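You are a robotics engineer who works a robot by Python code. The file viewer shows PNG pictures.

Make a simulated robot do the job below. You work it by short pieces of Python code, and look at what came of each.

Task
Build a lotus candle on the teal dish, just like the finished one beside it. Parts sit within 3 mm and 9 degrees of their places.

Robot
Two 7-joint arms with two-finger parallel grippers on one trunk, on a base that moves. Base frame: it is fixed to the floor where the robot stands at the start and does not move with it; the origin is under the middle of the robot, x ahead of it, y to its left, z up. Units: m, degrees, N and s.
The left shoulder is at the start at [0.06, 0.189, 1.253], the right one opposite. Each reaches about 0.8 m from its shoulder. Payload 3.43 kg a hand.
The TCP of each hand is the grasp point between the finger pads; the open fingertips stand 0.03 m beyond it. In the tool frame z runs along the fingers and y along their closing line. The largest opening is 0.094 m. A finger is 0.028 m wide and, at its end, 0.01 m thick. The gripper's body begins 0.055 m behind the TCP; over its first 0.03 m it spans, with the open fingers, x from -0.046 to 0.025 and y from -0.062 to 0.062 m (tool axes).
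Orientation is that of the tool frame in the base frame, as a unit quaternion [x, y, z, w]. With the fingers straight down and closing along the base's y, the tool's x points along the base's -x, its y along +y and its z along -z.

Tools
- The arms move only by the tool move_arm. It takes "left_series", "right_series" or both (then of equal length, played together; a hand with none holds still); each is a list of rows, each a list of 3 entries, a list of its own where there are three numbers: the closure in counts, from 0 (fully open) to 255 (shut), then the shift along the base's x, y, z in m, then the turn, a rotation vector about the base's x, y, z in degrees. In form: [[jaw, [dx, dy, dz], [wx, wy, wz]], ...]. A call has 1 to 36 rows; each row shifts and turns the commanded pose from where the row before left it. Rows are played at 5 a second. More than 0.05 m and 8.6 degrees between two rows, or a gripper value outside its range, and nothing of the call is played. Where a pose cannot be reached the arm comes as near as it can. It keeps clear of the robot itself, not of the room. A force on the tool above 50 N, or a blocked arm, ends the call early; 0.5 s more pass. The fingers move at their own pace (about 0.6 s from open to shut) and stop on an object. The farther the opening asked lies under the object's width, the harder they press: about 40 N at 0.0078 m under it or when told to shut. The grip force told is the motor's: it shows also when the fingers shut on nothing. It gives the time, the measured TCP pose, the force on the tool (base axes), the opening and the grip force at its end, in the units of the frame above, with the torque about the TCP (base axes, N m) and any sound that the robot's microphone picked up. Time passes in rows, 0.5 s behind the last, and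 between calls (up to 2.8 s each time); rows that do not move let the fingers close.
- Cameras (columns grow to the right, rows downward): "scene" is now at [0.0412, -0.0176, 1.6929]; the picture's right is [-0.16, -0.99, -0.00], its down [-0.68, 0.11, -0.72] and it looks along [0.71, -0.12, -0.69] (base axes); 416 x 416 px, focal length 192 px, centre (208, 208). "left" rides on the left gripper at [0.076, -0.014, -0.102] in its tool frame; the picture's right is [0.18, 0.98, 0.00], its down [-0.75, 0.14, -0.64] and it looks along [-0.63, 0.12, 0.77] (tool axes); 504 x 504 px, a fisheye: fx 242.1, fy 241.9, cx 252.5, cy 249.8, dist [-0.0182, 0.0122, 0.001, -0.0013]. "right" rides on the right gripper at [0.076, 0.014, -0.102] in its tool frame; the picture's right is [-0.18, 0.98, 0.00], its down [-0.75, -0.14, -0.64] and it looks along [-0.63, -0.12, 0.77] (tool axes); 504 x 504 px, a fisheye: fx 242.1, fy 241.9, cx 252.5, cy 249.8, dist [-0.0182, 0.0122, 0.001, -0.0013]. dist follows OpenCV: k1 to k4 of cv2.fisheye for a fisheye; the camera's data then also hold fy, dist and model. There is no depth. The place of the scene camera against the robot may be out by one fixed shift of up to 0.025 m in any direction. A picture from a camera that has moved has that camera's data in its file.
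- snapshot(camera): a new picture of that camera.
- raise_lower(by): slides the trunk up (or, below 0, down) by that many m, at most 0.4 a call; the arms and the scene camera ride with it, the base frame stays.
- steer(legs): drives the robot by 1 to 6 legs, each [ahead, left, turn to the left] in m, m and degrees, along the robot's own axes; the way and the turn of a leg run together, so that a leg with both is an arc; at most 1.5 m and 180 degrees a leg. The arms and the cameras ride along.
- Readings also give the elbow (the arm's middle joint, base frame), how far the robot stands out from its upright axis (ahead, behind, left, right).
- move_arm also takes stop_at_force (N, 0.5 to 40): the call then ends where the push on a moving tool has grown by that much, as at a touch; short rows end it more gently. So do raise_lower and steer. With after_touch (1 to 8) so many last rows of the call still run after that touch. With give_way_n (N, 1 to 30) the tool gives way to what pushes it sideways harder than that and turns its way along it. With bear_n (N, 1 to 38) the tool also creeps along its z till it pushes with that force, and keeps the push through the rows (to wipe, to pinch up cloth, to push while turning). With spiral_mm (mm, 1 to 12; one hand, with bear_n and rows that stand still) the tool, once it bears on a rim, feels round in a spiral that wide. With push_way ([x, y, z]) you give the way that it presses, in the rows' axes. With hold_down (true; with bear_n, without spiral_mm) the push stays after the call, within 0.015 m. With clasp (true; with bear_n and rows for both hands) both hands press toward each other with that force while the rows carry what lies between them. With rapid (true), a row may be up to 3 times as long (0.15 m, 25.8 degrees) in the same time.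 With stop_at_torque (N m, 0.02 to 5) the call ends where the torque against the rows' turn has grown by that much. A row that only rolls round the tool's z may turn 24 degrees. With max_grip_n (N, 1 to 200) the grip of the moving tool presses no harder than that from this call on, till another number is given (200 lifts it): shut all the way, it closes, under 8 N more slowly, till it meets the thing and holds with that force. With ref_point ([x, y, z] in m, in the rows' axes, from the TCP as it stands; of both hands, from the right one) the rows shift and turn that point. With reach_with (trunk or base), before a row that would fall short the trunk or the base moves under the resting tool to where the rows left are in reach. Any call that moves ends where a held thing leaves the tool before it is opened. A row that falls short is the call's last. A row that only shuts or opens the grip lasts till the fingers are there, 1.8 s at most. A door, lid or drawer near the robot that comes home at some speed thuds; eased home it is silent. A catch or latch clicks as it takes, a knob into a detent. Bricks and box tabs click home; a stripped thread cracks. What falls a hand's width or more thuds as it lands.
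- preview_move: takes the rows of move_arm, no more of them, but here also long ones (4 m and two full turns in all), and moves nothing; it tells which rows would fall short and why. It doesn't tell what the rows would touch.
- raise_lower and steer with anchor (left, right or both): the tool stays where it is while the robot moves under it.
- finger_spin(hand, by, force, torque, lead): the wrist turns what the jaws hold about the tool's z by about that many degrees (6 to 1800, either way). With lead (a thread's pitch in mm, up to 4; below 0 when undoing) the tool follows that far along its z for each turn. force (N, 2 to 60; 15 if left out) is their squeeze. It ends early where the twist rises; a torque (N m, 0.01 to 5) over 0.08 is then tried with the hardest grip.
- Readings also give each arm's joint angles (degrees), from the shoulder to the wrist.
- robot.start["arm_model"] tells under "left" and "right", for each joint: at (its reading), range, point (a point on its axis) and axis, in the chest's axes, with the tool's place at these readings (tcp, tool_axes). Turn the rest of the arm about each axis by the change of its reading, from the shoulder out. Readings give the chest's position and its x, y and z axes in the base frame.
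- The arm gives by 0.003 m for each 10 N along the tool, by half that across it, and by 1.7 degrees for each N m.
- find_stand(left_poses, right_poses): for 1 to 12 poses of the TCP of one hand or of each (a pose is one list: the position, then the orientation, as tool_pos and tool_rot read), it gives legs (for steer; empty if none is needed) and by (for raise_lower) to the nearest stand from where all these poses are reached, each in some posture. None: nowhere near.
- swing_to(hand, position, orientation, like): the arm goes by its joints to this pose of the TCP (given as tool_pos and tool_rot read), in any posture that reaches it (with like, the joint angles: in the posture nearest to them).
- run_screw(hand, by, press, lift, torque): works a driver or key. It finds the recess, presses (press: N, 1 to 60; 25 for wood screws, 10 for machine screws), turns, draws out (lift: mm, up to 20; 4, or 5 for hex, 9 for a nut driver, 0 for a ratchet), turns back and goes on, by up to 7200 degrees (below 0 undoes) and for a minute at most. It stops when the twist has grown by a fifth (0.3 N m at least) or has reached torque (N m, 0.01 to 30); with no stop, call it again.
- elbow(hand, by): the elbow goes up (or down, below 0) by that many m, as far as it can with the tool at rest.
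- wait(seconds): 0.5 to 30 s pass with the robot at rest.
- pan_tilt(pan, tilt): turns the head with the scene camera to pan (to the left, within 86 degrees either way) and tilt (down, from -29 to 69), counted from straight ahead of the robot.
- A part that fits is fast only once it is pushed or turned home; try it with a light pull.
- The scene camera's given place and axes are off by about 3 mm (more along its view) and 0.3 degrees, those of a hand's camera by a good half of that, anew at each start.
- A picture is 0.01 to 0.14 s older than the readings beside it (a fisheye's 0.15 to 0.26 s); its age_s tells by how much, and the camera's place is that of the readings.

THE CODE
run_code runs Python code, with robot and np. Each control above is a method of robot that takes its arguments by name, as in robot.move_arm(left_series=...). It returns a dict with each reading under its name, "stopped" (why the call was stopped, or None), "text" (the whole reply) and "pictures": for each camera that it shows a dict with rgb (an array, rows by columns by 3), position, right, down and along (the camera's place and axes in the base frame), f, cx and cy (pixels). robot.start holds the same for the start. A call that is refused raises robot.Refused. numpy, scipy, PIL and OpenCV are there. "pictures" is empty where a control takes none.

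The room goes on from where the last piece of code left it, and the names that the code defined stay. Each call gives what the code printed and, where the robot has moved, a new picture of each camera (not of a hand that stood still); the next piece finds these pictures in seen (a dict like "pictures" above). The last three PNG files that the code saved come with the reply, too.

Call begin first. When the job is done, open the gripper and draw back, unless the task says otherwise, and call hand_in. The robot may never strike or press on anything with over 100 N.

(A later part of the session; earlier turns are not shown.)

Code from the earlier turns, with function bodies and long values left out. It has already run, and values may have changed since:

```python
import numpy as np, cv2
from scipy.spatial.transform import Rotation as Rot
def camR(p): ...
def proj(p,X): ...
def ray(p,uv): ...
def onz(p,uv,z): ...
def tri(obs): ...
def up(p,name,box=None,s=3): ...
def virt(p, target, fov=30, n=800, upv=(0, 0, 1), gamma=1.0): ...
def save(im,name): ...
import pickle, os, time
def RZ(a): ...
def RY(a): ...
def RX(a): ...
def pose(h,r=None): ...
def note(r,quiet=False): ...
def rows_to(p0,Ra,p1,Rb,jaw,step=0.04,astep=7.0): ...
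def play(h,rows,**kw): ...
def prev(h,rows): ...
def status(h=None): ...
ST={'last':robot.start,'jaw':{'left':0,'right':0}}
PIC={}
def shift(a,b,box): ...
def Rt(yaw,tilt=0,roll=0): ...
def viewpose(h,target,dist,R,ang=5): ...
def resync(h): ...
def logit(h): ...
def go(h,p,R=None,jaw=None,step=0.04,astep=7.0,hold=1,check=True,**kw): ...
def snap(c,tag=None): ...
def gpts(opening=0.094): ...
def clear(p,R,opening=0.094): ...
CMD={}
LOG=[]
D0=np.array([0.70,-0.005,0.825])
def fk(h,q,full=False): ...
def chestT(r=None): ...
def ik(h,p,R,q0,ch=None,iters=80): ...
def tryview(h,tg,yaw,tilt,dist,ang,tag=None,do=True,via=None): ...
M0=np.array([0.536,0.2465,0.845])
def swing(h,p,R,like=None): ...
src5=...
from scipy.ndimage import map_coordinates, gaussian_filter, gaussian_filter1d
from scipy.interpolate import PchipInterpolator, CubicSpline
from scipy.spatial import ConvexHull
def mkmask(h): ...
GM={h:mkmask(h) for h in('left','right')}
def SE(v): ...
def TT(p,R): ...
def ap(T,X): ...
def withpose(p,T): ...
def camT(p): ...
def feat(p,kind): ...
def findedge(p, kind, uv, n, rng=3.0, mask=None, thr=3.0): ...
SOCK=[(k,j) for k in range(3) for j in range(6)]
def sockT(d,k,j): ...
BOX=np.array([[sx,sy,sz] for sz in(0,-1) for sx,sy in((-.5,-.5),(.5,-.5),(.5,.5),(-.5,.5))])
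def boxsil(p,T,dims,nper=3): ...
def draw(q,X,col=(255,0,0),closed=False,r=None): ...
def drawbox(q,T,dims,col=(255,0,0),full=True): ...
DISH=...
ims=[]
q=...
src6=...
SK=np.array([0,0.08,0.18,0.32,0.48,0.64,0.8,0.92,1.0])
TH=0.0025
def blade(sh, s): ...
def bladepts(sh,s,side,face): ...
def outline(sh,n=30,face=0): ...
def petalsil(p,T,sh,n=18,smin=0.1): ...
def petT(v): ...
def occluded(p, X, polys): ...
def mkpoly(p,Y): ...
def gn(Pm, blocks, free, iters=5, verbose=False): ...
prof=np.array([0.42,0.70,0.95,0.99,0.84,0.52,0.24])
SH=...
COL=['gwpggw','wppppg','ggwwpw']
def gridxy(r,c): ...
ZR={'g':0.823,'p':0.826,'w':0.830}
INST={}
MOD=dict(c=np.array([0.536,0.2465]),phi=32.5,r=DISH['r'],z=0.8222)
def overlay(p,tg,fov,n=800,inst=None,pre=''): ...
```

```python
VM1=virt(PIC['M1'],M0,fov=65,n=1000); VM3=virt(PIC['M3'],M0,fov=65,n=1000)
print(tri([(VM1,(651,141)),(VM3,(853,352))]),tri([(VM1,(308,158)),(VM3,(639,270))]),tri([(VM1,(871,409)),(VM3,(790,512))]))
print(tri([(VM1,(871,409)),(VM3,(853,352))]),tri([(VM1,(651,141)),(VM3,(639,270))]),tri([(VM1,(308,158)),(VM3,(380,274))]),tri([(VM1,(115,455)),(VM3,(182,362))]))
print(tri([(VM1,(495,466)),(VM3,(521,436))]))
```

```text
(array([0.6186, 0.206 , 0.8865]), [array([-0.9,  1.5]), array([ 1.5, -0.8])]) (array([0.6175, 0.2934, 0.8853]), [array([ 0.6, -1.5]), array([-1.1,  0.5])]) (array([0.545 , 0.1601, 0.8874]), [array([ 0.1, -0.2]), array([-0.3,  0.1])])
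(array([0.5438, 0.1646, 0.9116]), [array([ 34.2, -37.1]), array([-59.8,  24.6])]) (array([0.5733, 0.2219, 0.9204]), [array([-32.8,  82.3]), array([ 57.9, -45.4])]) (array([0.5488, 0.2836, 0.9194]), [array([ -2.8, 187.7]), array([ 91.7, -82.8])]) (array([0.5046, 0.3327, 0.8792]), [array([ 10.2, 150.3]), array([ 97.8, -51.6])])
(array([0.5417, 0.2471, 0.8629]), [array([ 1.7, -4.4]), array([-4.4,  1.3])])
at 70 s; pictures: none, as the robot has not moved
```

```python
HE0={}
for h in('left','right'):
    Rs=[(p['tool'][1].T@camR(p).T) for k,p in PIC.items() if 'tool' in p and ((k[0]=='R')==(h=='right'))]
    ts=[p['tool'][1].T@(p['position']-p['tool'][0]) for k,p in PIC.items() if 'tool' in p and ((k[0]=='R')==(h=='right'))]
    HE0[h]=TT(np.mean(ts,0),Rot.from_matrix(np.array(Rs)).mean().as_matrix()); print(h,HE0[h][:3,3])
def toolmeas(p):
    h=p['hand']; c=camT(p)@np.linalg.inv(HE0[h])
    return TT((p['tool'][0]+c[:3,3])/2,Rot.from_matrix(np.array([p['tool'][1],c[:3,:3]])).mean().as_matrix())
PIC['R1']['hand']='right'
VIEWS=['D1','D2','D3','D4','B1','B2','B3','B4','B5','M1','M2','M3','M4','R1','R2','R3','R4','R5','R6','R7','R8','R9']
Pm={'he_left':np.zeros(6),'he_right':np.zeros(6),'dish':np.array([0.701,-0.0006,0,0.8222]),'dgeo':np.array([0.032,0.0527,0.0735,0.0095,0.0145,0.014]),
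    'grid':np.array([0.472,-0.1925,np.radians(1.8),0.109,0.068]),'mod':np.array([0.543,0.248,np.radians(31.5)])}
for k in 'gpw':
    Pm['sh'+k]=SH[k].copy(); Pm['bo'+k]=np.array([0.0,ZR[k],0.0]); Pm['mo'+k]=np.array([0.0,ZR[k]+0.002])
Pm['shg'][3:]*=1.1
for t in VIEWS: Pm['v'+t]=np.zeros(6); PIC[t]['T0']=toolmeas(PIC[t])
for nm in INST: Pm[nm]=np.zeros(6)
def vcam(Pm,t):
    p=PIC[t]; h=p['hand']; return withpose(p,p['T0']@SE(Pm['v'+t])@HE0[h]@SE(Pm['he_'+h]))
def dishd(Pm): return dict(c=Pm['dish'][:2],phi=np.degrees(Pm['dish'][2]),z=Pm['dish'][3],r=Pm['dgeo'][:3],dims=Pm['dgeo'][3:6])
def instT(Pm,nm):
    col=INST[nm][0]; a,b=int(nm[1]),int(nm[2])
    if nm[0]=='b':
        g=Pm['grid']; T=TT([g[0],g[1],0],RZ(np.degrees(g[2])))@TT([g[3]*a+Pm['bo'+col][0],-g[4]*b,Pm['bo'+col][1]],RY(np.degrees(Pm['bo'+col][2])))
    else:
        m=Pm['mod']; T=sockT(dict(c=m[:2],phi=np.degrees(m[2]),r=Pm['dgeo'][:3],z=0),a,b)@TT([Pm['mo'+col][0],0,Pm['mo'+col][1]],np.eye(3))
    return T@SE(Pm[nm])
def prior(k,mu,sig): 
    mu=np.array(mu,float); sig=np.array(sig,float)
    return (lambda Pm:(Pm[k]-mu)/sig,[k],None)
def build(Pm,rng,isig,views=VIEWS,sig=0.5):
    B=[]; stats=[]
    for t in views:
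        p=PIC[t]; h=p['hand']; q=vcam(Pm,t)
        for kd in('brass','g','p','w'): q['F'+kd]=feat(p,kd)
        d=dishd(Pm)
        if np.linalg.norm(q['position']-D0)<0.27:
            U=[];N=[];ID=[]
            for i,(k,j) in enumerate(SOCK):
                u,n=boxsil(q,sockT(d,k,j),d['dims']); U.append(u);N.append(n);ID+=[i]*len(u)
            U=np.vstack(U);N=np.vstack(N);ID=np.array(ID)
            def XD(Pm,U,ID):
                d=dishd(Pm); Ts=np.array([sockT(d,k,j) for k,j in SOCK])[ID]
                return np.einsum('nij,nj->ni',Ts[:,:3,:3],U*d['dims'])+Ts[:,:3,3]
            if len(U):
                e,ok,b=findedge(q,'brass',proj(q,XD(Pm,U,ID)),N,min(rng,4),GM[h],5)
                B.append((lambda Pm,t=t,U=U[ok],ID=ID[ok],e=e[ok],N=N[ok]:((proj(vcam(Pm,t),XD(Pm,U,ID))-e)*N).sum(1)/sig,['v'+t,'he_'+h,'dish','dgeo'],1.5*max(1,rng/3)))
        polys={nm:mkpoly(q,ap(instT(Pm,nm),outline(Pm['sh'+INST[nm][0]],12))) for nm in INST}
        for nm in INST:
            col=INST[nm][0]; T=instT(Pm,nm); sh=Pm['sh'+col]
            if np.linalg.norm(T[:3,3]-q['position'])>0.36: continue
            S,SD,FC,N,G=petalsil(q,T,sh); X=ap(T,bladepts(sh,S,SD,FC))
            e,ok,b=findedge(q,col,proj(q,X),N,rng,GM[h],4)
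            ok&=G&~occluded(q,X,[v for k,v in polys.items() if k!=nm])
            if ok.sum()<5: continue
            B.append((lambda Pm,t=t,nm=nm,col=col,S=S[ok],SD=SD[ok],FC=FC[ok],e=e[ok],N=N[ok]:((proj(vcam(Pm,t),ap(instT(Pm,nm),bladepts(Pm['sh'+col],S,SD,FC)))-e)*N).sum(1)/sig,
                      ['v'+t,'he_'+h,'sh'+col]+([nm] if isig else [])+(['grid','bo'+col] if nm[0]=='b' else ['mod','mo'+col]),1.5*max(1,rng/3)))
    nb=len(B)
    for t in views: B.append(prior('v'+t,np.zeros(6),[0.0008]*3+[0.002]*3))
    for h in('left','right'): B.append(prior('he_'+h,np.zeros(6),[0.0015]*3+[0.003]*3))
    for k in 'gpw':
        B.append(prior('sh'+k,SH[k],[0.2,0.2,0.005]+[0.003]*7)); B.append(prior('bo'+k,[0,ZR[k],0],[0.001,0.005,0.05])); B.append(prior('mo'+k,[0,ZR[k]],[0.0005,0.006]))
    if isig:
        for nm in INST: B.append(prior(nm,np.zeros(6),isig))
    return B,nb
t0=time.time()
free=[k for k in Pm if k not in INST]
for rng in(7,5,3):
    B,nb=build(Pm,rng,None); sd=gn(Pm,B,free,2)
    r=np.concatenate([b[0](Pm) for b in B[:nb]])*0.5; print(rng,len(r),np.median(np.abs(r)),time.time()-t0)
for k in free:
    if k[0]!='v': print(k,Pm[k])
```

```text
left [ 0.076  -0.0142 -0.1012]
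right [ 0.0762  0.0133 -0.1037]
7 7453 0.33939862603325777 20.221064567565918
5 8096 0.2526750850762922 41.615991830825806
3 7974 0.23328936305247802 62.0222544670105
he_left [-0.0003  0.0001  0.0006 -0.0054  0.0013  0.0053]
he_right [-0.0012 -0.001   0.0008 -0.0032 -0.001   0.0038]
dish [0.7021 0.0008 0.0031 0.827 ]
dgeo [0.0314 0.0516 0.0719 0.0092 0.0145 0.0144]
grid [ 0.4756 -0.194   0.0355  0.1084  0.0664]
mod [0.5434 0.2493 0.5553]
shg [0.6933 1.1641 0.0548 0.0083 0.0143 0.02   0.0226 0.0204 0.0137 0.0062]
bog [0.0001 0.8257 0.0402]
mog [0.0002 0.8271]
shp [ 0.6949 -0.2194  0.065   0.0083  0.0138  0.0192  0.0217  0.0197  0.0137  0.0066]
bop [-0.      0.8289  0.0296]
mop [-0.0002  0.8302]
shw [ 0.376  -0.3625  0.0598  0.0064  0.0105  0.0147  0.0166  0.015   0.0103  0.0048]
bow [-0.0001  0.8329  0.0112]
mow [-0.0007  0.834 ]
at 70 s; pictures: none, as the robot has not moved
```

```python
for k in 'gpw': SH[k]=Pm['sh'+k].copy()
free=list(Pm)
for rng in(3,2.5):
    B,nb=build(Pm,rng,[0.0005,0.0005,0.0003,0.02,0.015,0.015]); sd=gn(Pm,B,free,2)
    r=np.concatenate([b[0](Pm) for b in B[:nb]])*0.5; print(rng,len(r),np.median(np.abs(r)))
for k in Pm:
    if k[0]=='v' or k in INST or k[:2]=='he': print(k,(Pm[k][:3]*1e3).round(1),np.degrees(Pm[k][3:]).round(2))
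    else: print(k,Pm[k],sd[k])
def overlay(t,tg,fov,n=800):
    q=virt(vcam(Pm,t),tg,fov=fov,n=n)
    for nm in INST:
        T=instT(Pm,nm)
        if np.dot(T[:3,3]-q['position'],q['along'])>0.05: draw(q,ap(T,outline(Pm['sh'+INST[nm][0]])),(255,0,0),True)
    return q['rgb']
save(np.hstack([overlay('B1',(0.72,-0.21,0.84),50),overlay('B3',(0.49,-0.22,0.85),55)]),'a.png')
save(np.hstack([overlay('M3',M0,65),overlay('R6',(0.55,-0.3,0.84),75)]),'b.png')
pickle.dump(Pm,open('pk/Pm.pkl','wb'))
```

```text
3 8033 0.18719386690273226
2.5 8045 0.18358820746352097
he_left [-0.5  0.8  1.1] [-0.28  0.13  0.29]
he_right [-1.5 -0.6  1.3] [-0.15  0.08  0.22]
dish [ 0.7018 -0.0001  0.0044  0.8275] [0.0004 0.0004 0.0011 0.0008]
dgeo [0.0313 0.0514 0.0716 0.0092 0.0144 0.0143] [0.0001 0.0001 0.0001 0.     0.     0.0001]
grid [ 0.4762 -0.1942  0.0377  0.108   0.0662] [0.0008 0.0005 0.0014 0.0002 0.0001]
mod [0.5436 0.25   0.5559] [0.0005 0.0005 0.0025]
shg [0.6898 1.1628 0.0545 0.0084 0.0143 0.0201 0.0228 0.0206 0.014  0.0064] [0.0213 0.0253 0.0008 0.0007 0.0006 0.0003 0.0001 0.0002 0.0002 0.0002]
bog [0.0001 0.8263 0.0403] [0.0007 0.0009 0.0102]
mog [-0.      0.8291] [0.0004 0.001 ]
shp [ 0.6989 -0.2054  0.0643  0.0085  0.014   0.0193  0.0218  0.0198  0.0138  0.0066] [0.0095 0.0121 0.0008 0.0006 0.0005 0.0002 0.     0.0001 0.0002 0.0002]
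bop [0.0001 0.8297 0.0239] [0.0007 0.0009 0.0093]
mop [-0.0003  0.8328] [0.0004 0.001 ]
shw [ 0.3707 -0.3521  0.0596  0.0064  0.0104  0.0147  0.0167  0.0151  0.0103  0.0048] [0.0109 0.0135 0.0012 0.0006 0.0006 0.0003 0.0001 0.0002 0.0002 0.0003]
bow [-0.0001  0.8334  0.0168] [0.0007 0.0013 0.0091]
mow [-0.0007  0.8362] [0.0004 0.0013]
vD1 [-0.8 -0.2  0.3] [-0.01  0.02  0.01]
vD2 [-0.2 -0.4  0.4] [-0.12 -0.18 -0.06]
vD3 [-0.8  0.6  0.9] [-0.02 -0.09 -0.05]
vD4 [ 0.6  0.1 -0.1] [-0.06  0.01  0.12]
vB1 [ 1.   0.1 -0.8] [-0.25  0.11 -0.07]
vB2 [-0.4  0.2 -0.2] [ 0.09 -0.05  0.08]
vB3 [-0.1 -1.1  0.1] [0.13 0.08 0.02]
vB4 [ 0.1 -0.6  0.5] [-0.03 -0.02 -0.13]
vB5 [-0.1 -0.3  0.3] [ 0.03 -0.02  0.03]
vM1 [ 0.3  1.2 -0.2] [0.1  0.02 0.13]
vM2 [ 0.2  1.  -0.4] [ 0.01  0.   -0.02]
vM3 [ 0.2 -0.4 -0.4] [-0.03 -0.09  0.01]
vM4 [-0.3 -0.3 -0.3] [ 0.03  0.12 -0.  ]
vR1 [-0.  -0.4  0.6] [-0.12  0.08 -0.03]
vR2 [-0.1 -0.9 -0.1] [0.05 0.   0.  ]
vR3 [ 0.1  0.4 -0.3] [-0.06 -0.03  0.04]
vR4 [0.3 0.2 1.4] [-0.24  0.14  0.05]
vR5 [-0.7 -0.5  0.2] [-0.    0.1   0.04]
vR6 [ 0.8  0.1 -0.4] [ 0.02 -0.06 -0.06]
vR7 [-1.4  0.9 -0.5] [0.1  0.   0.02]
vR8 [ 0.6  0.6 -0.5] [ 0.04 -0.24  0.03]
vR9 [ 0.5 -0.8 -0.1] [ 0.11 -0.09 -0.06]
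b00 [-0.   0.5 -0.3] [ 1.94 -0.37  0.06]
b01 [-0.2 -0.1 -0.1] [ 0.14 -0.37  0.39]
b02 [ 0.1 -0.2 -0.5] [ 0.66 -0.43  0.93]
b03 [ 0.   0.3 -0.1] [ 1.7  -0.13 -0.46]
b04 [-0.   0.4  0.2] [ 2.46 -0.27  0.2 ]
b05 [ 0.1 -0.3  0.2] [-0.24 -0.43  2.21]
b10 [ 0.3 -0.2 -0.3] [-0.11 -0.19  1.19]
b11 [ 0. -0.  0.] [0.86 0.3  1.06]
b12 [ 0.  -0.2  0.1] [0.62 0.09 0.82]
b13 [ 0.  -0.3  0.1] [0.88 0.14 1.02]
b14 [ 0.  -0.3  0.3] [ 0.69 -0.22  1.1 ]
b15 [-0.2  0.5 -0.2] [1.66 0.1  0.16]
b20 [0.1 0.2 0.2] [2.36 0.44 0.45]
b21 [0.1 0.1 0.2] [2.58 0.47 0.68]
b22 [-0.  -0.3  0.2] [0.36 0.4  1.34]
b23 [ 0.2 -0.2  0.2] [ 0.45 -0.12  0.48]
b24 [-0.2 -0.   0.1] [0.95 0.26 0.6 ]
b25 [-0.4  0.1 -0.1] [1.04 0.81 1.23]
m00 [-0.1  0.5  0.3] [ 0.92 -0.52  0.55]
m01 [-0.  -0.3 -0.2] [-0.2  -0.41  1.59]
m02 [-0.3  0.4 -0.1] [ 0.48  0.47 -1.5 ]
m03 [-0.5 -0.2  0.5] [-0.24  0.64  0.65]
m04 [ 0.1 -0.  -0.6] [-0.93  0.04 -0.41]
m05 [ 0.1 -0.4  0.1] [-0.51 -0.33 -0.01]
m10 [0.3 0.1 0.3] [-0.02 -0.18 -0.61]
m11 [-0.1  0.1  0.2] [ 0.67 -0.2   0.46]
m12 [-0.1 -0.4 -0. ] [ 0.93 -0.09  1.9 ]
m13 [ 0.1  0.4 -0.7] [-0.13 -0.58 -0.84]
m14 [-0.2  0.  -0.1] [-1.36  0.07 -1.01]
m15 [-0.4  0.2  0.3] [-1.42  0.8  -1.79]
m20 [ 0.1  0.  -0.1] [ 0.04  0.46 -0.14]
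m21 [0.  0.  0.1] [ 0.58  0.45 -0.03]
m22 [0.2 0.1 0.3] [ 2.02 -0.18  0.52]
m23 [ 0.1  0.3 -0.7] [-0.11 -0.78 -0.24]
m24 [-0.1 -0.2  0.3] [-2.26  0.17 -0.33]
m25 [-0.4 -0.2  0. ] [-1.72 -0.37 -0.21]
at 70 s; pictures: a.png, b.png
```

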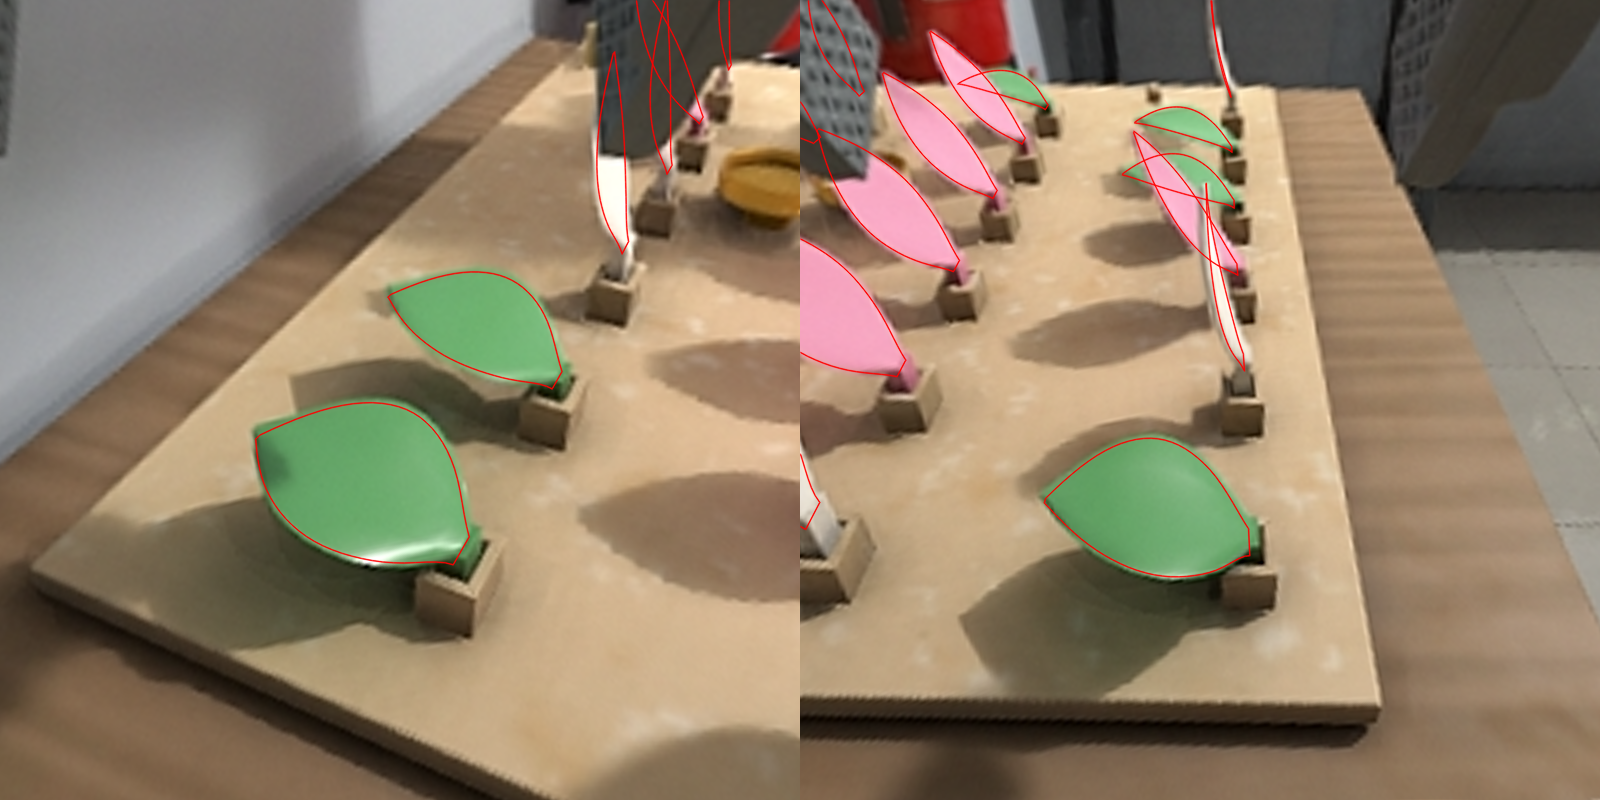

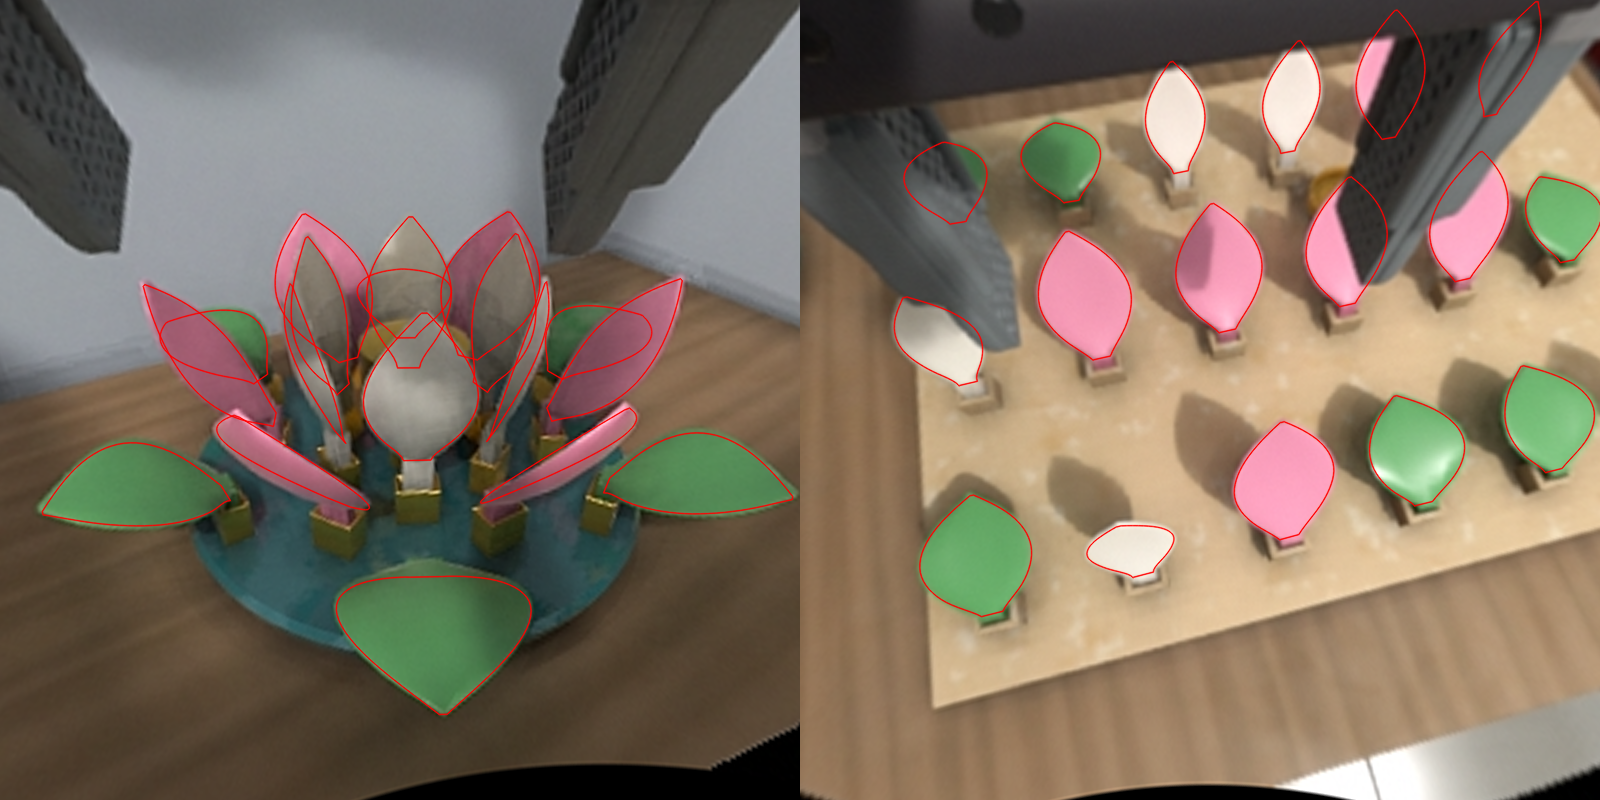

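```python
go('right',[0.66,-0.08,1.0],Rt(20,10))
go('right',[0.62,-0.08,1.0],Rt(0,0))
tg=np.array([0.62,-0.08,0.99])
q=tryview('left',tg,-60,60,0.24,25,None,do=False)
q=tryview('left',tg,-75,55,0.24,28,None,do=False)
q=tryview('left',tg,-85,50,0.24,30,None,do=False)
print(ST['last']['left_joint angles'],ST['last']['right_joint angles'])
```

```text
None [0.5757 0.0246 1.0257] {'zmin': np.float64(0.984), 'wall': np.float64(0.177)} cam [0.5005 0.1271 1.0109] every row is in reach
None [0.6048 0.0309 1.023 ] {'zmin': np.float64(0.993), 'wall': np.float64(0.151)} cam [0.5583 0.1501 1.0192] every row is in reach
None [0.6244 0.0302 1.0243] {'zmin': np.float64(0.994), 'wall': np.float64(0.128)} cam [0.5994 0.1555 1.0317] every row is in reach
[15.7, 45.6, -24.4, 127.5, -0.3, 31.3, -15.6] [-12.7, 50.6, 17.2, 69.3, -0.1, 42.5, 13.0]
at 74 s; pictures: scene, right
```

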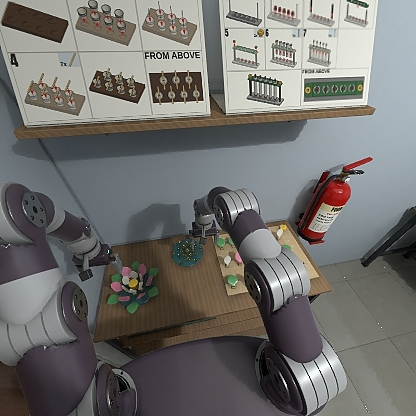

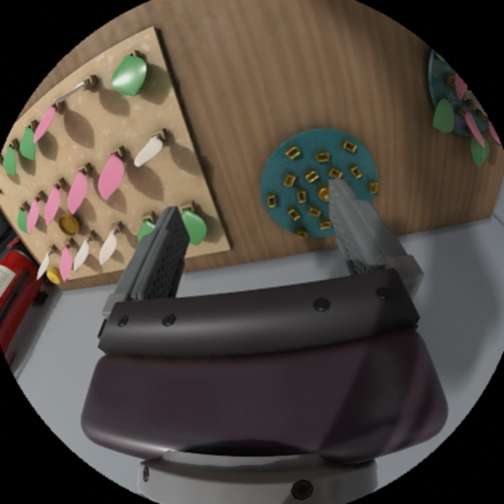

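```python
q=tryview('left',tg,-85,50,0.27,30,'G1')
PIC['G1']['other']=pose('right')
a=virt(q,tg+[0,0,0.03],fov=45,n=750)
go('right',CMD['right'][0],Rt(90,0),hold=3)
q=snap('left','G2'); q['other']=pose('right'); b=virt(q,tg+[0,0,0.03],fov=45,n=750)
save(np.hstack([a['rgb'],b['rgb']]),'a.png')
r=go('right',CMD['right'][0],jaw=130,hold=5); print(r['right_grip_width'])
q=snap('left','G3'); q['other']=pose('right'); a=virt(q,tg+[0,0,0.03],fov=45,n=750); snap('right','RG130')
r=go('right',CMD['right'][0],jaw=255,hold=6); print(r['right_grip_width'],r['right_grip_force'])
q=snap('left','G4'); q['other']=pose('right'); b=virt(q,tg+[0,0,0.03],fov=45,n=750); snap('right','RG255')
save(np.hstack([a['rgb'],b['rgb']]),'b.png')
print(r['text'])
```

```text
G1 [0.6218 0.0596 1.0295] {'zmin': np.float64(1.0), 'wall': np.float64(0.129)} cam [0.5968 0.1849 1.0369] every row is in reach
0.0459
0.0 30.6
clock: 84.2
left_tool_pos: [0.6194, 0.058, 1.0297]
left_tool_rot: [0.61, 0.671, -0.282, 0.313]
left_contact_force: [0.4, 0.0, 0.3]
left_mean force: [-0.12, -0.11, -0.06]
left_wrist_torque: [0.0, -0.01, 0.03]
left_grip_width: 0.0941
left_grip_force: 0.0
left_joint angles: [3.0, 74.8, -27.5, 101.7, 68.6, 55.0, -141.7]
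left_elbow: [0.432, 0.2043, 1.3788]
right_tool_pos: [0.6242, -0.0809, 1.0007]
right_tool_rot: [0.708, -0.707, 0.001, 0.001]
right_contact_force: [-0.1, -0.2, -0.4]
right_mean force: [0.01, -0.08, 0.06]
right_wrist_torque: [-0.02, -0.01, 0.0]
right_grip_width: 0.0
right_grip_force: 30.6
right_joint angles: [-12.7, 50.6, 17.5, 68.6, -0.1, 43.3, -77.3]
right_elbow: [0.4176, -0.128, 1.3831]
right joints allow a turn about the tool's z of: [250.0, -90.0]
trunk travel left (down, up): [-0.826, 0.164]
robot x, y, heading: [0.0776, -0.0015, -0.3]
stands out: [0.603, 0.235, 0.272, 0.267]
chest position: [0.0831, 0.0, 1.2532]
chest axes: [[1.0, 0.0, -0.0026], [0.0, 1.0, -0.0003], [0.0026, 0.0003, 1.0]]
head pan, tilt: [-9.3, 43.8]
at 84 s; pictures: scene, right, left, a.png, b.png
```

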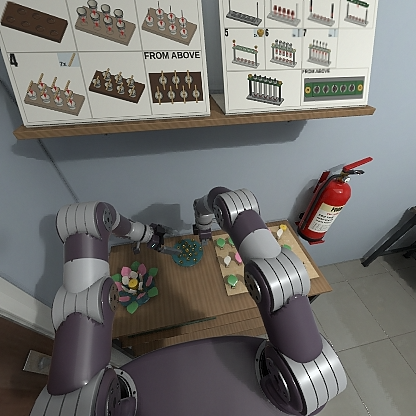

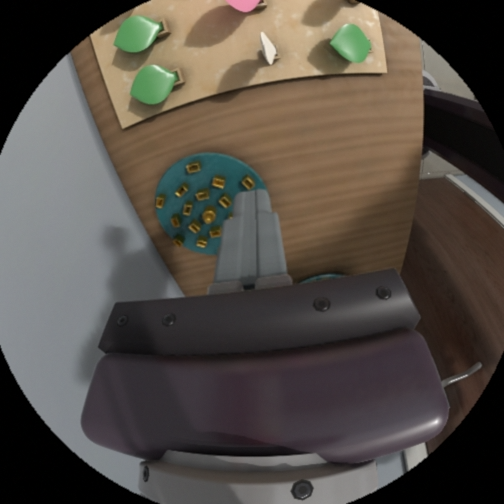

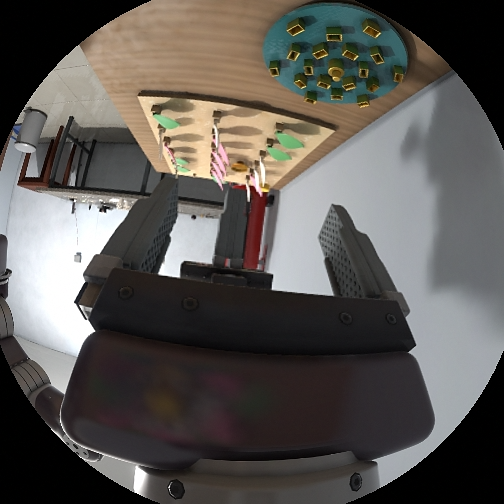

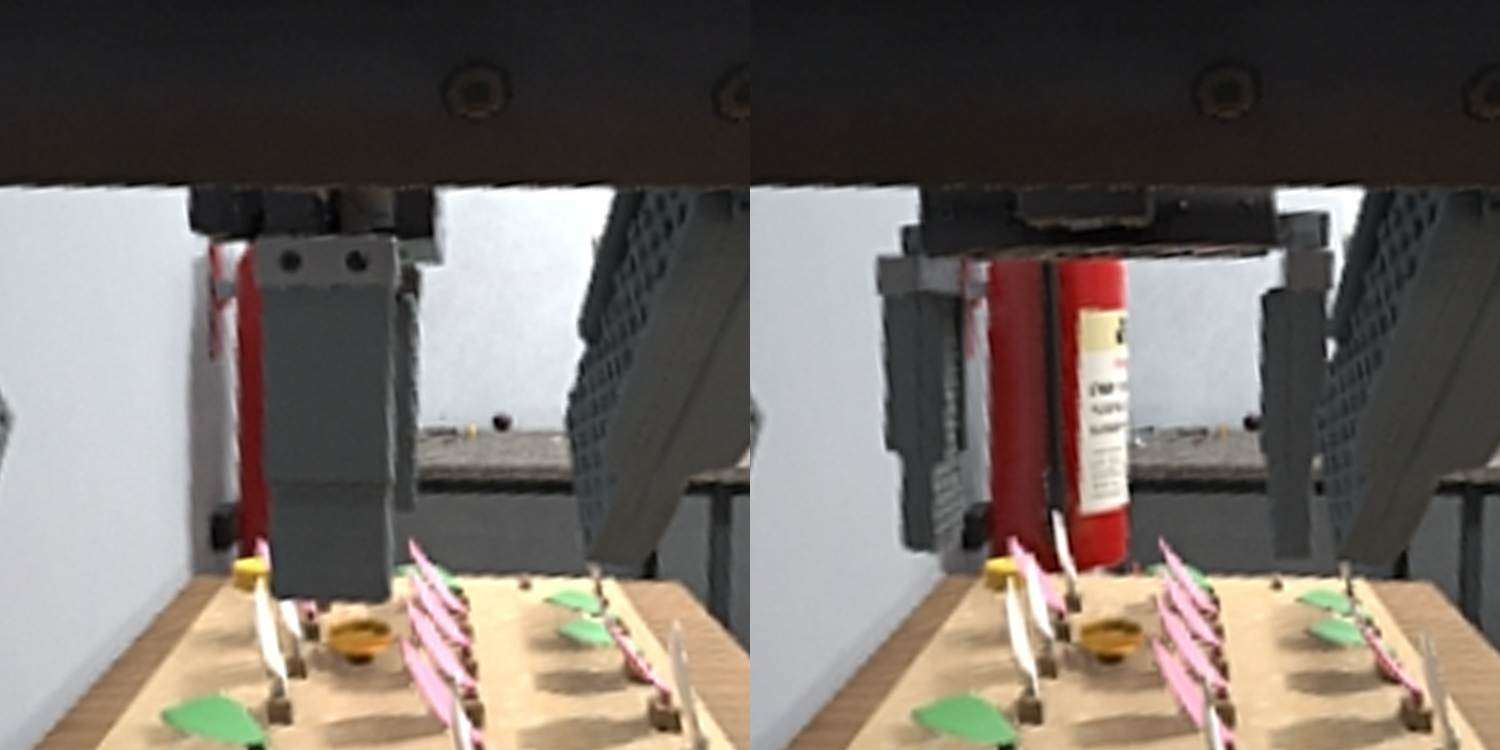

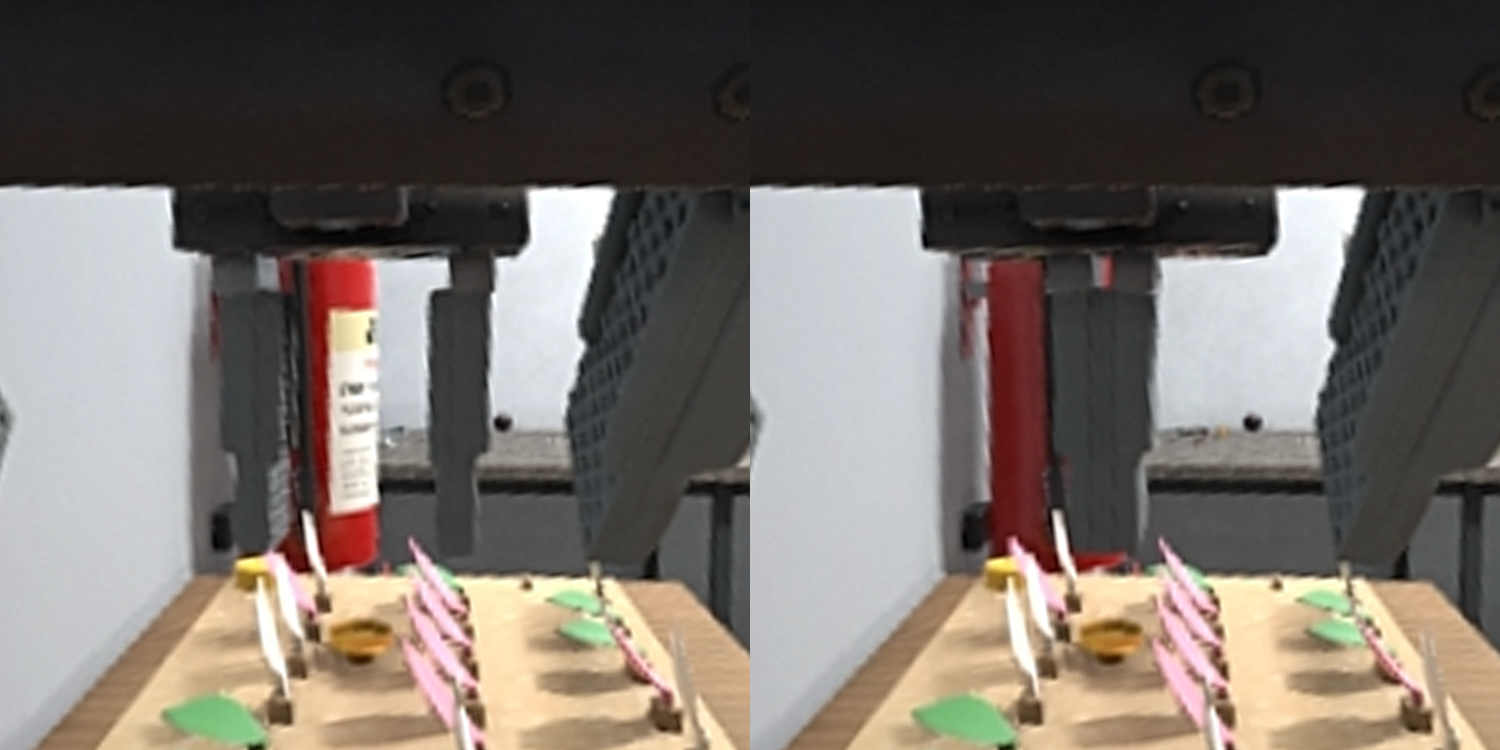

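```python
def ortho(p,z,x0,x1,y0,y1,res=0.001,grid=0.05,gamma=0.7):
    xs=np.arange(x1,x0,-res); ys=np.arange(y1,y0,-res); Y,X=np.meshgrid(ys,xs)
    m=proj(p,np.c_[X.ravel(),Y.ravel(),np.full(X.size,z)]).astype(np.float32).reshape(*X.shape,2)
    im=cv2.remap(np.ascontiguousarray(p['rgb']),m[...,0],m[...,1],cv2.INTER_CUBIC); im=(255*(im/255.)**gamma).astype(np.uint8)
    if grid:
        for x in np.arange(np.ceil(x0/grid)*grid,x1,grid):
            v=int(round((x1-x)/res)); im[v:v+1,::4]=(255,255,0); cv2.putText(im,'%.2f'%x,(0,v),0,0.4,(255,0,0))
        for y in np.arange(np.ceil(y0/grid)*grid,y1,grid):
            u=int(round((y1-y)/res)); im[::4,u:u+1]=(255,255,0); cv2.putText(im,'%.2f'%y,(u,12),0,0.4,(255,0,0))
    return im
save(np.hstack([ortho(PIC['start_left'],0.18,-0.1,0.5,-0.37,0.37),ortho(PIC['start_right'],0.18,-0.1,0.5,-0.37,0.37)]),'a.png')
save(np.hstack([virt(PIC['start_left'],(0.25,0.05,0.3),fov=60,n=750,upv=(1,0,0),gamma=0.7)['rgb'],virt(PIC['start_right'],(0.25,-0.1,0.3),fov=60,n=750,upv=(1,0,0),gamma=0.7)['rgb']]),'b.png')
```

```text
at 84 s; pictures: a.png, b.png
```

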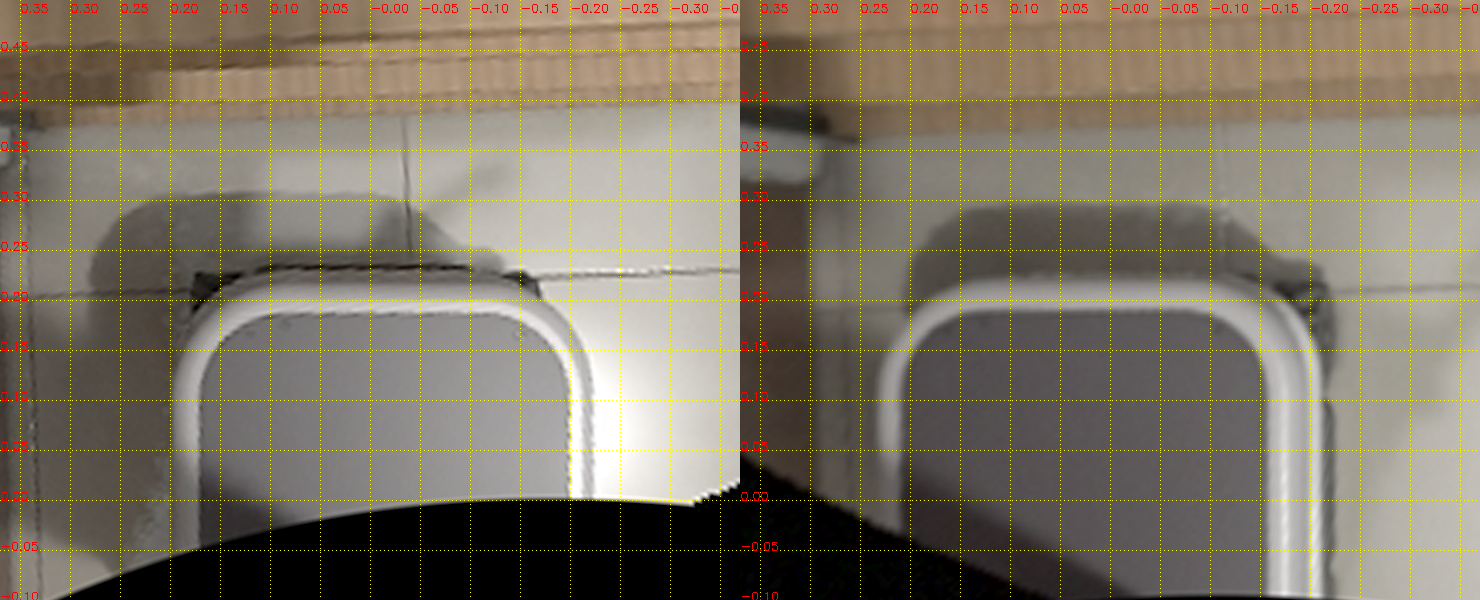

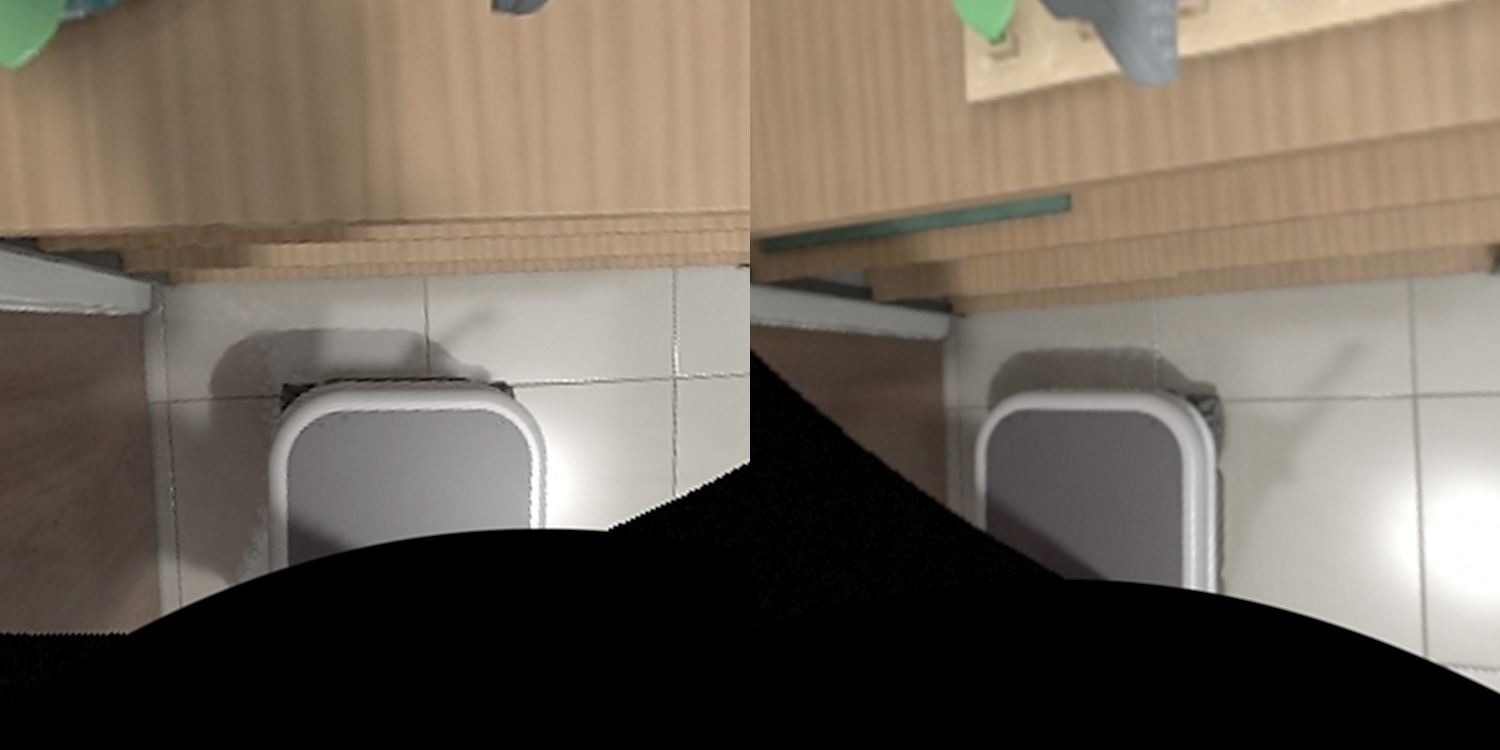

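```python
go('right',CMD['right'][0],jaw=0,hold=3)
def widest(col):
    s=np.linspace(0.3,0.7,81); x,z,w,th=blade(Pm['sh'+col],s); i=np.argmax(w); return s[i],x[i],z[i],w[i],th[i]
for c in 'gpw': print(c,np.round(widest(c),4),np.array(blade(Pm['sh'+c],1.0))[:2])
def graspT(col,a,side=1):
    # tool pose in the petal's frame
    s,x,z,w,th=widest(col)
    if col in 'gp':
        R=Rt(0,a); d={'g':0.011,'p':0.007}[col]
        return TT(np.array([x,0,z])-(0.03-d)*R[:,2],R)
    x,z,w,th=blade(Pm['shw'],0.75); R=RY(np.degrees(th))@Rt(90*side,a)
    return TT(np.array([x,0,z])-0.016*R[:,2],R)
def seatT(k,j,d=None):
    col='wpg'[k]; d=d or dishd(Pm); T=sockT(d,k,j)
    return T@TT([0,0,Pm['mo'+col][1]-Pm['dish'][3]],np.eye(3))
def margin(T,sh):
    # planar reach margin of the wrist, with joint 6 kept under 52 deg; returns (margin, shoulder height wanted)
    zt=T[:3,2]; W=T[:3,3]-0.205*zt; v=W[:2]-sh; D=np.linalg.norm(v); u=np.r_[v/D,0]
    e=np.radians(np.arange(0,80,1.0)); f=np.outer(np.cos(e),u)-np.outer(np.sin(e),[0,0,1]); ok=f@zt>np.cos(np.radians(52))
    if not ok.any(): return -1,0
    e0=e[ok].min(); return 0.321+0.2727*np.cos(e0)-D, W[2]+0.2727*np.sin(e0)
def table(sh):
    print('shoulder',sh)
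    for k in(2,1,0):
        col='wpg'[k]; al=(-15,0,15,25,35) if k else (-30,-15,0,15,30)
        print(col,al)
        for nm,T in [('s%d'%(60*j+(0 if k==1 else 30)),seatT(k,j)) for j in range(6)]+[(nm,instT(Pm,nm)) for nm in INST if nm[0]=='b' and INST[nm][0]==col]:
            print('  %5s'%nm,[int(1000*margin(T@graspT(col,a),np.array(sh))[0]) for a in al])
table([0.235,-0.13])
```

```text
g [0.49   0.0218 0.0148 0.0228 1.2596] [0.0492 0.0152]
p [0.49   0.019  0.0251 0.0218 0.5983] [0.036  0.0531]
w [0.49   0.0082 0.028  0.0167 0.1981] [0.0115 0.0582]
shoulder [0.235, -0.13]
g (-15, 0, 15, 25, 35)
    s30 [-147, -42, 51, 102, 141]
    s90 [-37, 15, 49, 57, 50]
   s150 [159, 108, 39, -24, -95]
   s210 [227, 138, 34, -40, -117]
   s270 [58, 67, 43, 11, -41]
   s330 [-108, -21, 51, 88, 118]
    b00 [141, 246, 338, 387, 427]
    b03 [51, 139, 200, 229, 247]
    b04 [8, 84, 137, 161, 171]
    b15 [-113, -31, 29, 61, 82]
    b20 [-78, 28, 126, 180, 223]
    b21 [-92, 12, 106, 158, 200]
p (-15, 0, 15, 25, 35)
     s0 [-125, -19, 74, 124, 166]
    s60 [-91, -1, 69, 105, 133]
   s120 [61, 61, 35, 0, -54]
   s180 [206, 115, 11, -64, -142]
   s240 [151, 95, 19, -41, -114]
   s300 [-25, 25, 54, 57, 44]
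    b02 [103, 195, 265, 296, 316]
    b11 [22, 130, 218, 267, 306]
    b12 [2, 103, 185, 229, 264]
    b13 [-26, 66, 139, 179, 208]
    b14 [-58, 26, 91, 125, 149]
    b24 [-157, -60, 16, 57, 91]
w (-30, -15, 0, 15, 30)
    s30 [-38, -20, -30, -66, -130]
    s90 [178, 108, 21, -81, -189]
   s150 [217, 171, 103, 12, -97]
   s210 [4, 84, 127, 145, 126]
   s270 [-158, -43, 64, 156, 228]
   s330 [-180, -89, -12, 44, 81]
    b01 [227, 237, 205, 147, 57]
    b05 [177, 115, 36, -58, -163]
    b10 [96, 127, 122, 86, 20]
    b22 [12, 5, -25, -76, -150]
    b23 [8, -10, -49, -111, -190]
    b25 [-25, -70, -128, -206, -297]
at 86 s; pictures: scene, right
```

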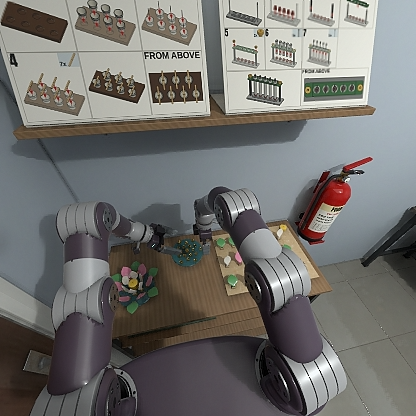

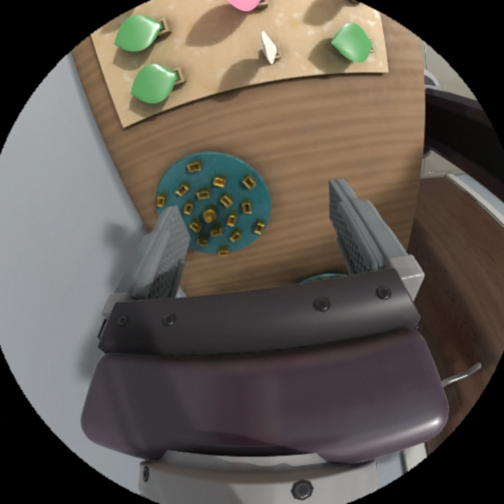

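```python
go('right',[0.62,-0.08,0.96],Rt(0,0))
q=tryview('left',(0.58,-0.08,1.06),-85,52,0.29,22,'G5')
T=TT(*pose('right'))
v=virt(q,(0.58,-0.08,1.07),fov=60,n=1000,gamma=0.6)
for x in np.arange(-0.06,0.13,0.02):
    for z in np.arange(-0.22,0.04,0.02): draw(v,ap(T,[[x,0,z]]),(255,0,0) if abs(x)>1e-6 and abs(z)>1e-6 else (255,255,0),r=2)
save(v,'a.png')
```

```text
G5 [0.5807 0.0722 1.137 ] {'zmin': np.float64(1.108), 'wall': np.float64(0.169)} cam [0.5557 0.1977 1.1399] left hand would fall short: row 1, 3 (row 1: joint 3, 6 at its end (1 is at the shoulder); short by 0.03 m and 1.0 degrees; another posture of the arm
Traceback (most recent call last):
  File "code33", line 5, in <module>
    v=virt(q,(0.58,-0.08,1.07),fov=60,n=1000,gamma=0.6)
TypeError: 'NoneType' object is not subscriptable
at 89 s; pictures: scene, right
```

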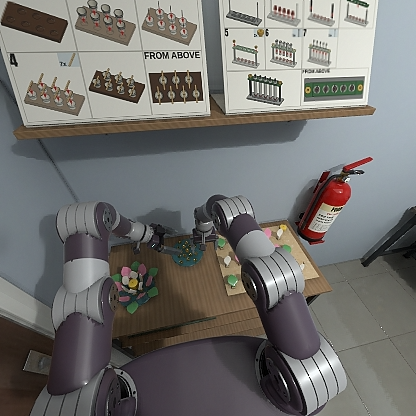

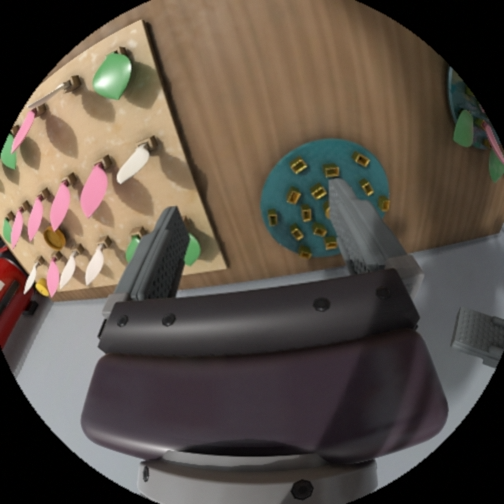

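```python
go('right',[0.60,-0.07,0.96],Rt(0,0))
go('right',[0.60,-0.07,0.90],Rt(0,0),hold=3)
q=snap('left','G5')
T=TT(*pose('right'))
v=virt(q,(0.57,-0.07,0.98),fov=55,n=1000,gamma=0.6)
for x in np.arange(-0.06,0.13,0.02):
    for z in np.arange(-0.22,0.04,0.02): draw(v,ap(T,[[x,0,z]]),(255,0,0) if abs(x)>1e-6 and abs(z)>1e-6 else (255,255,0),r=2)
save(v,'a.png')
go('right',[0.60,-0.07,0.98],Rt(0,0))
```

```text
go: off by 5.6 mm 0.3 deg [ 0.6054 -0.0712  0.9806]
at 92 s; pictures: scene, right, a.png
```

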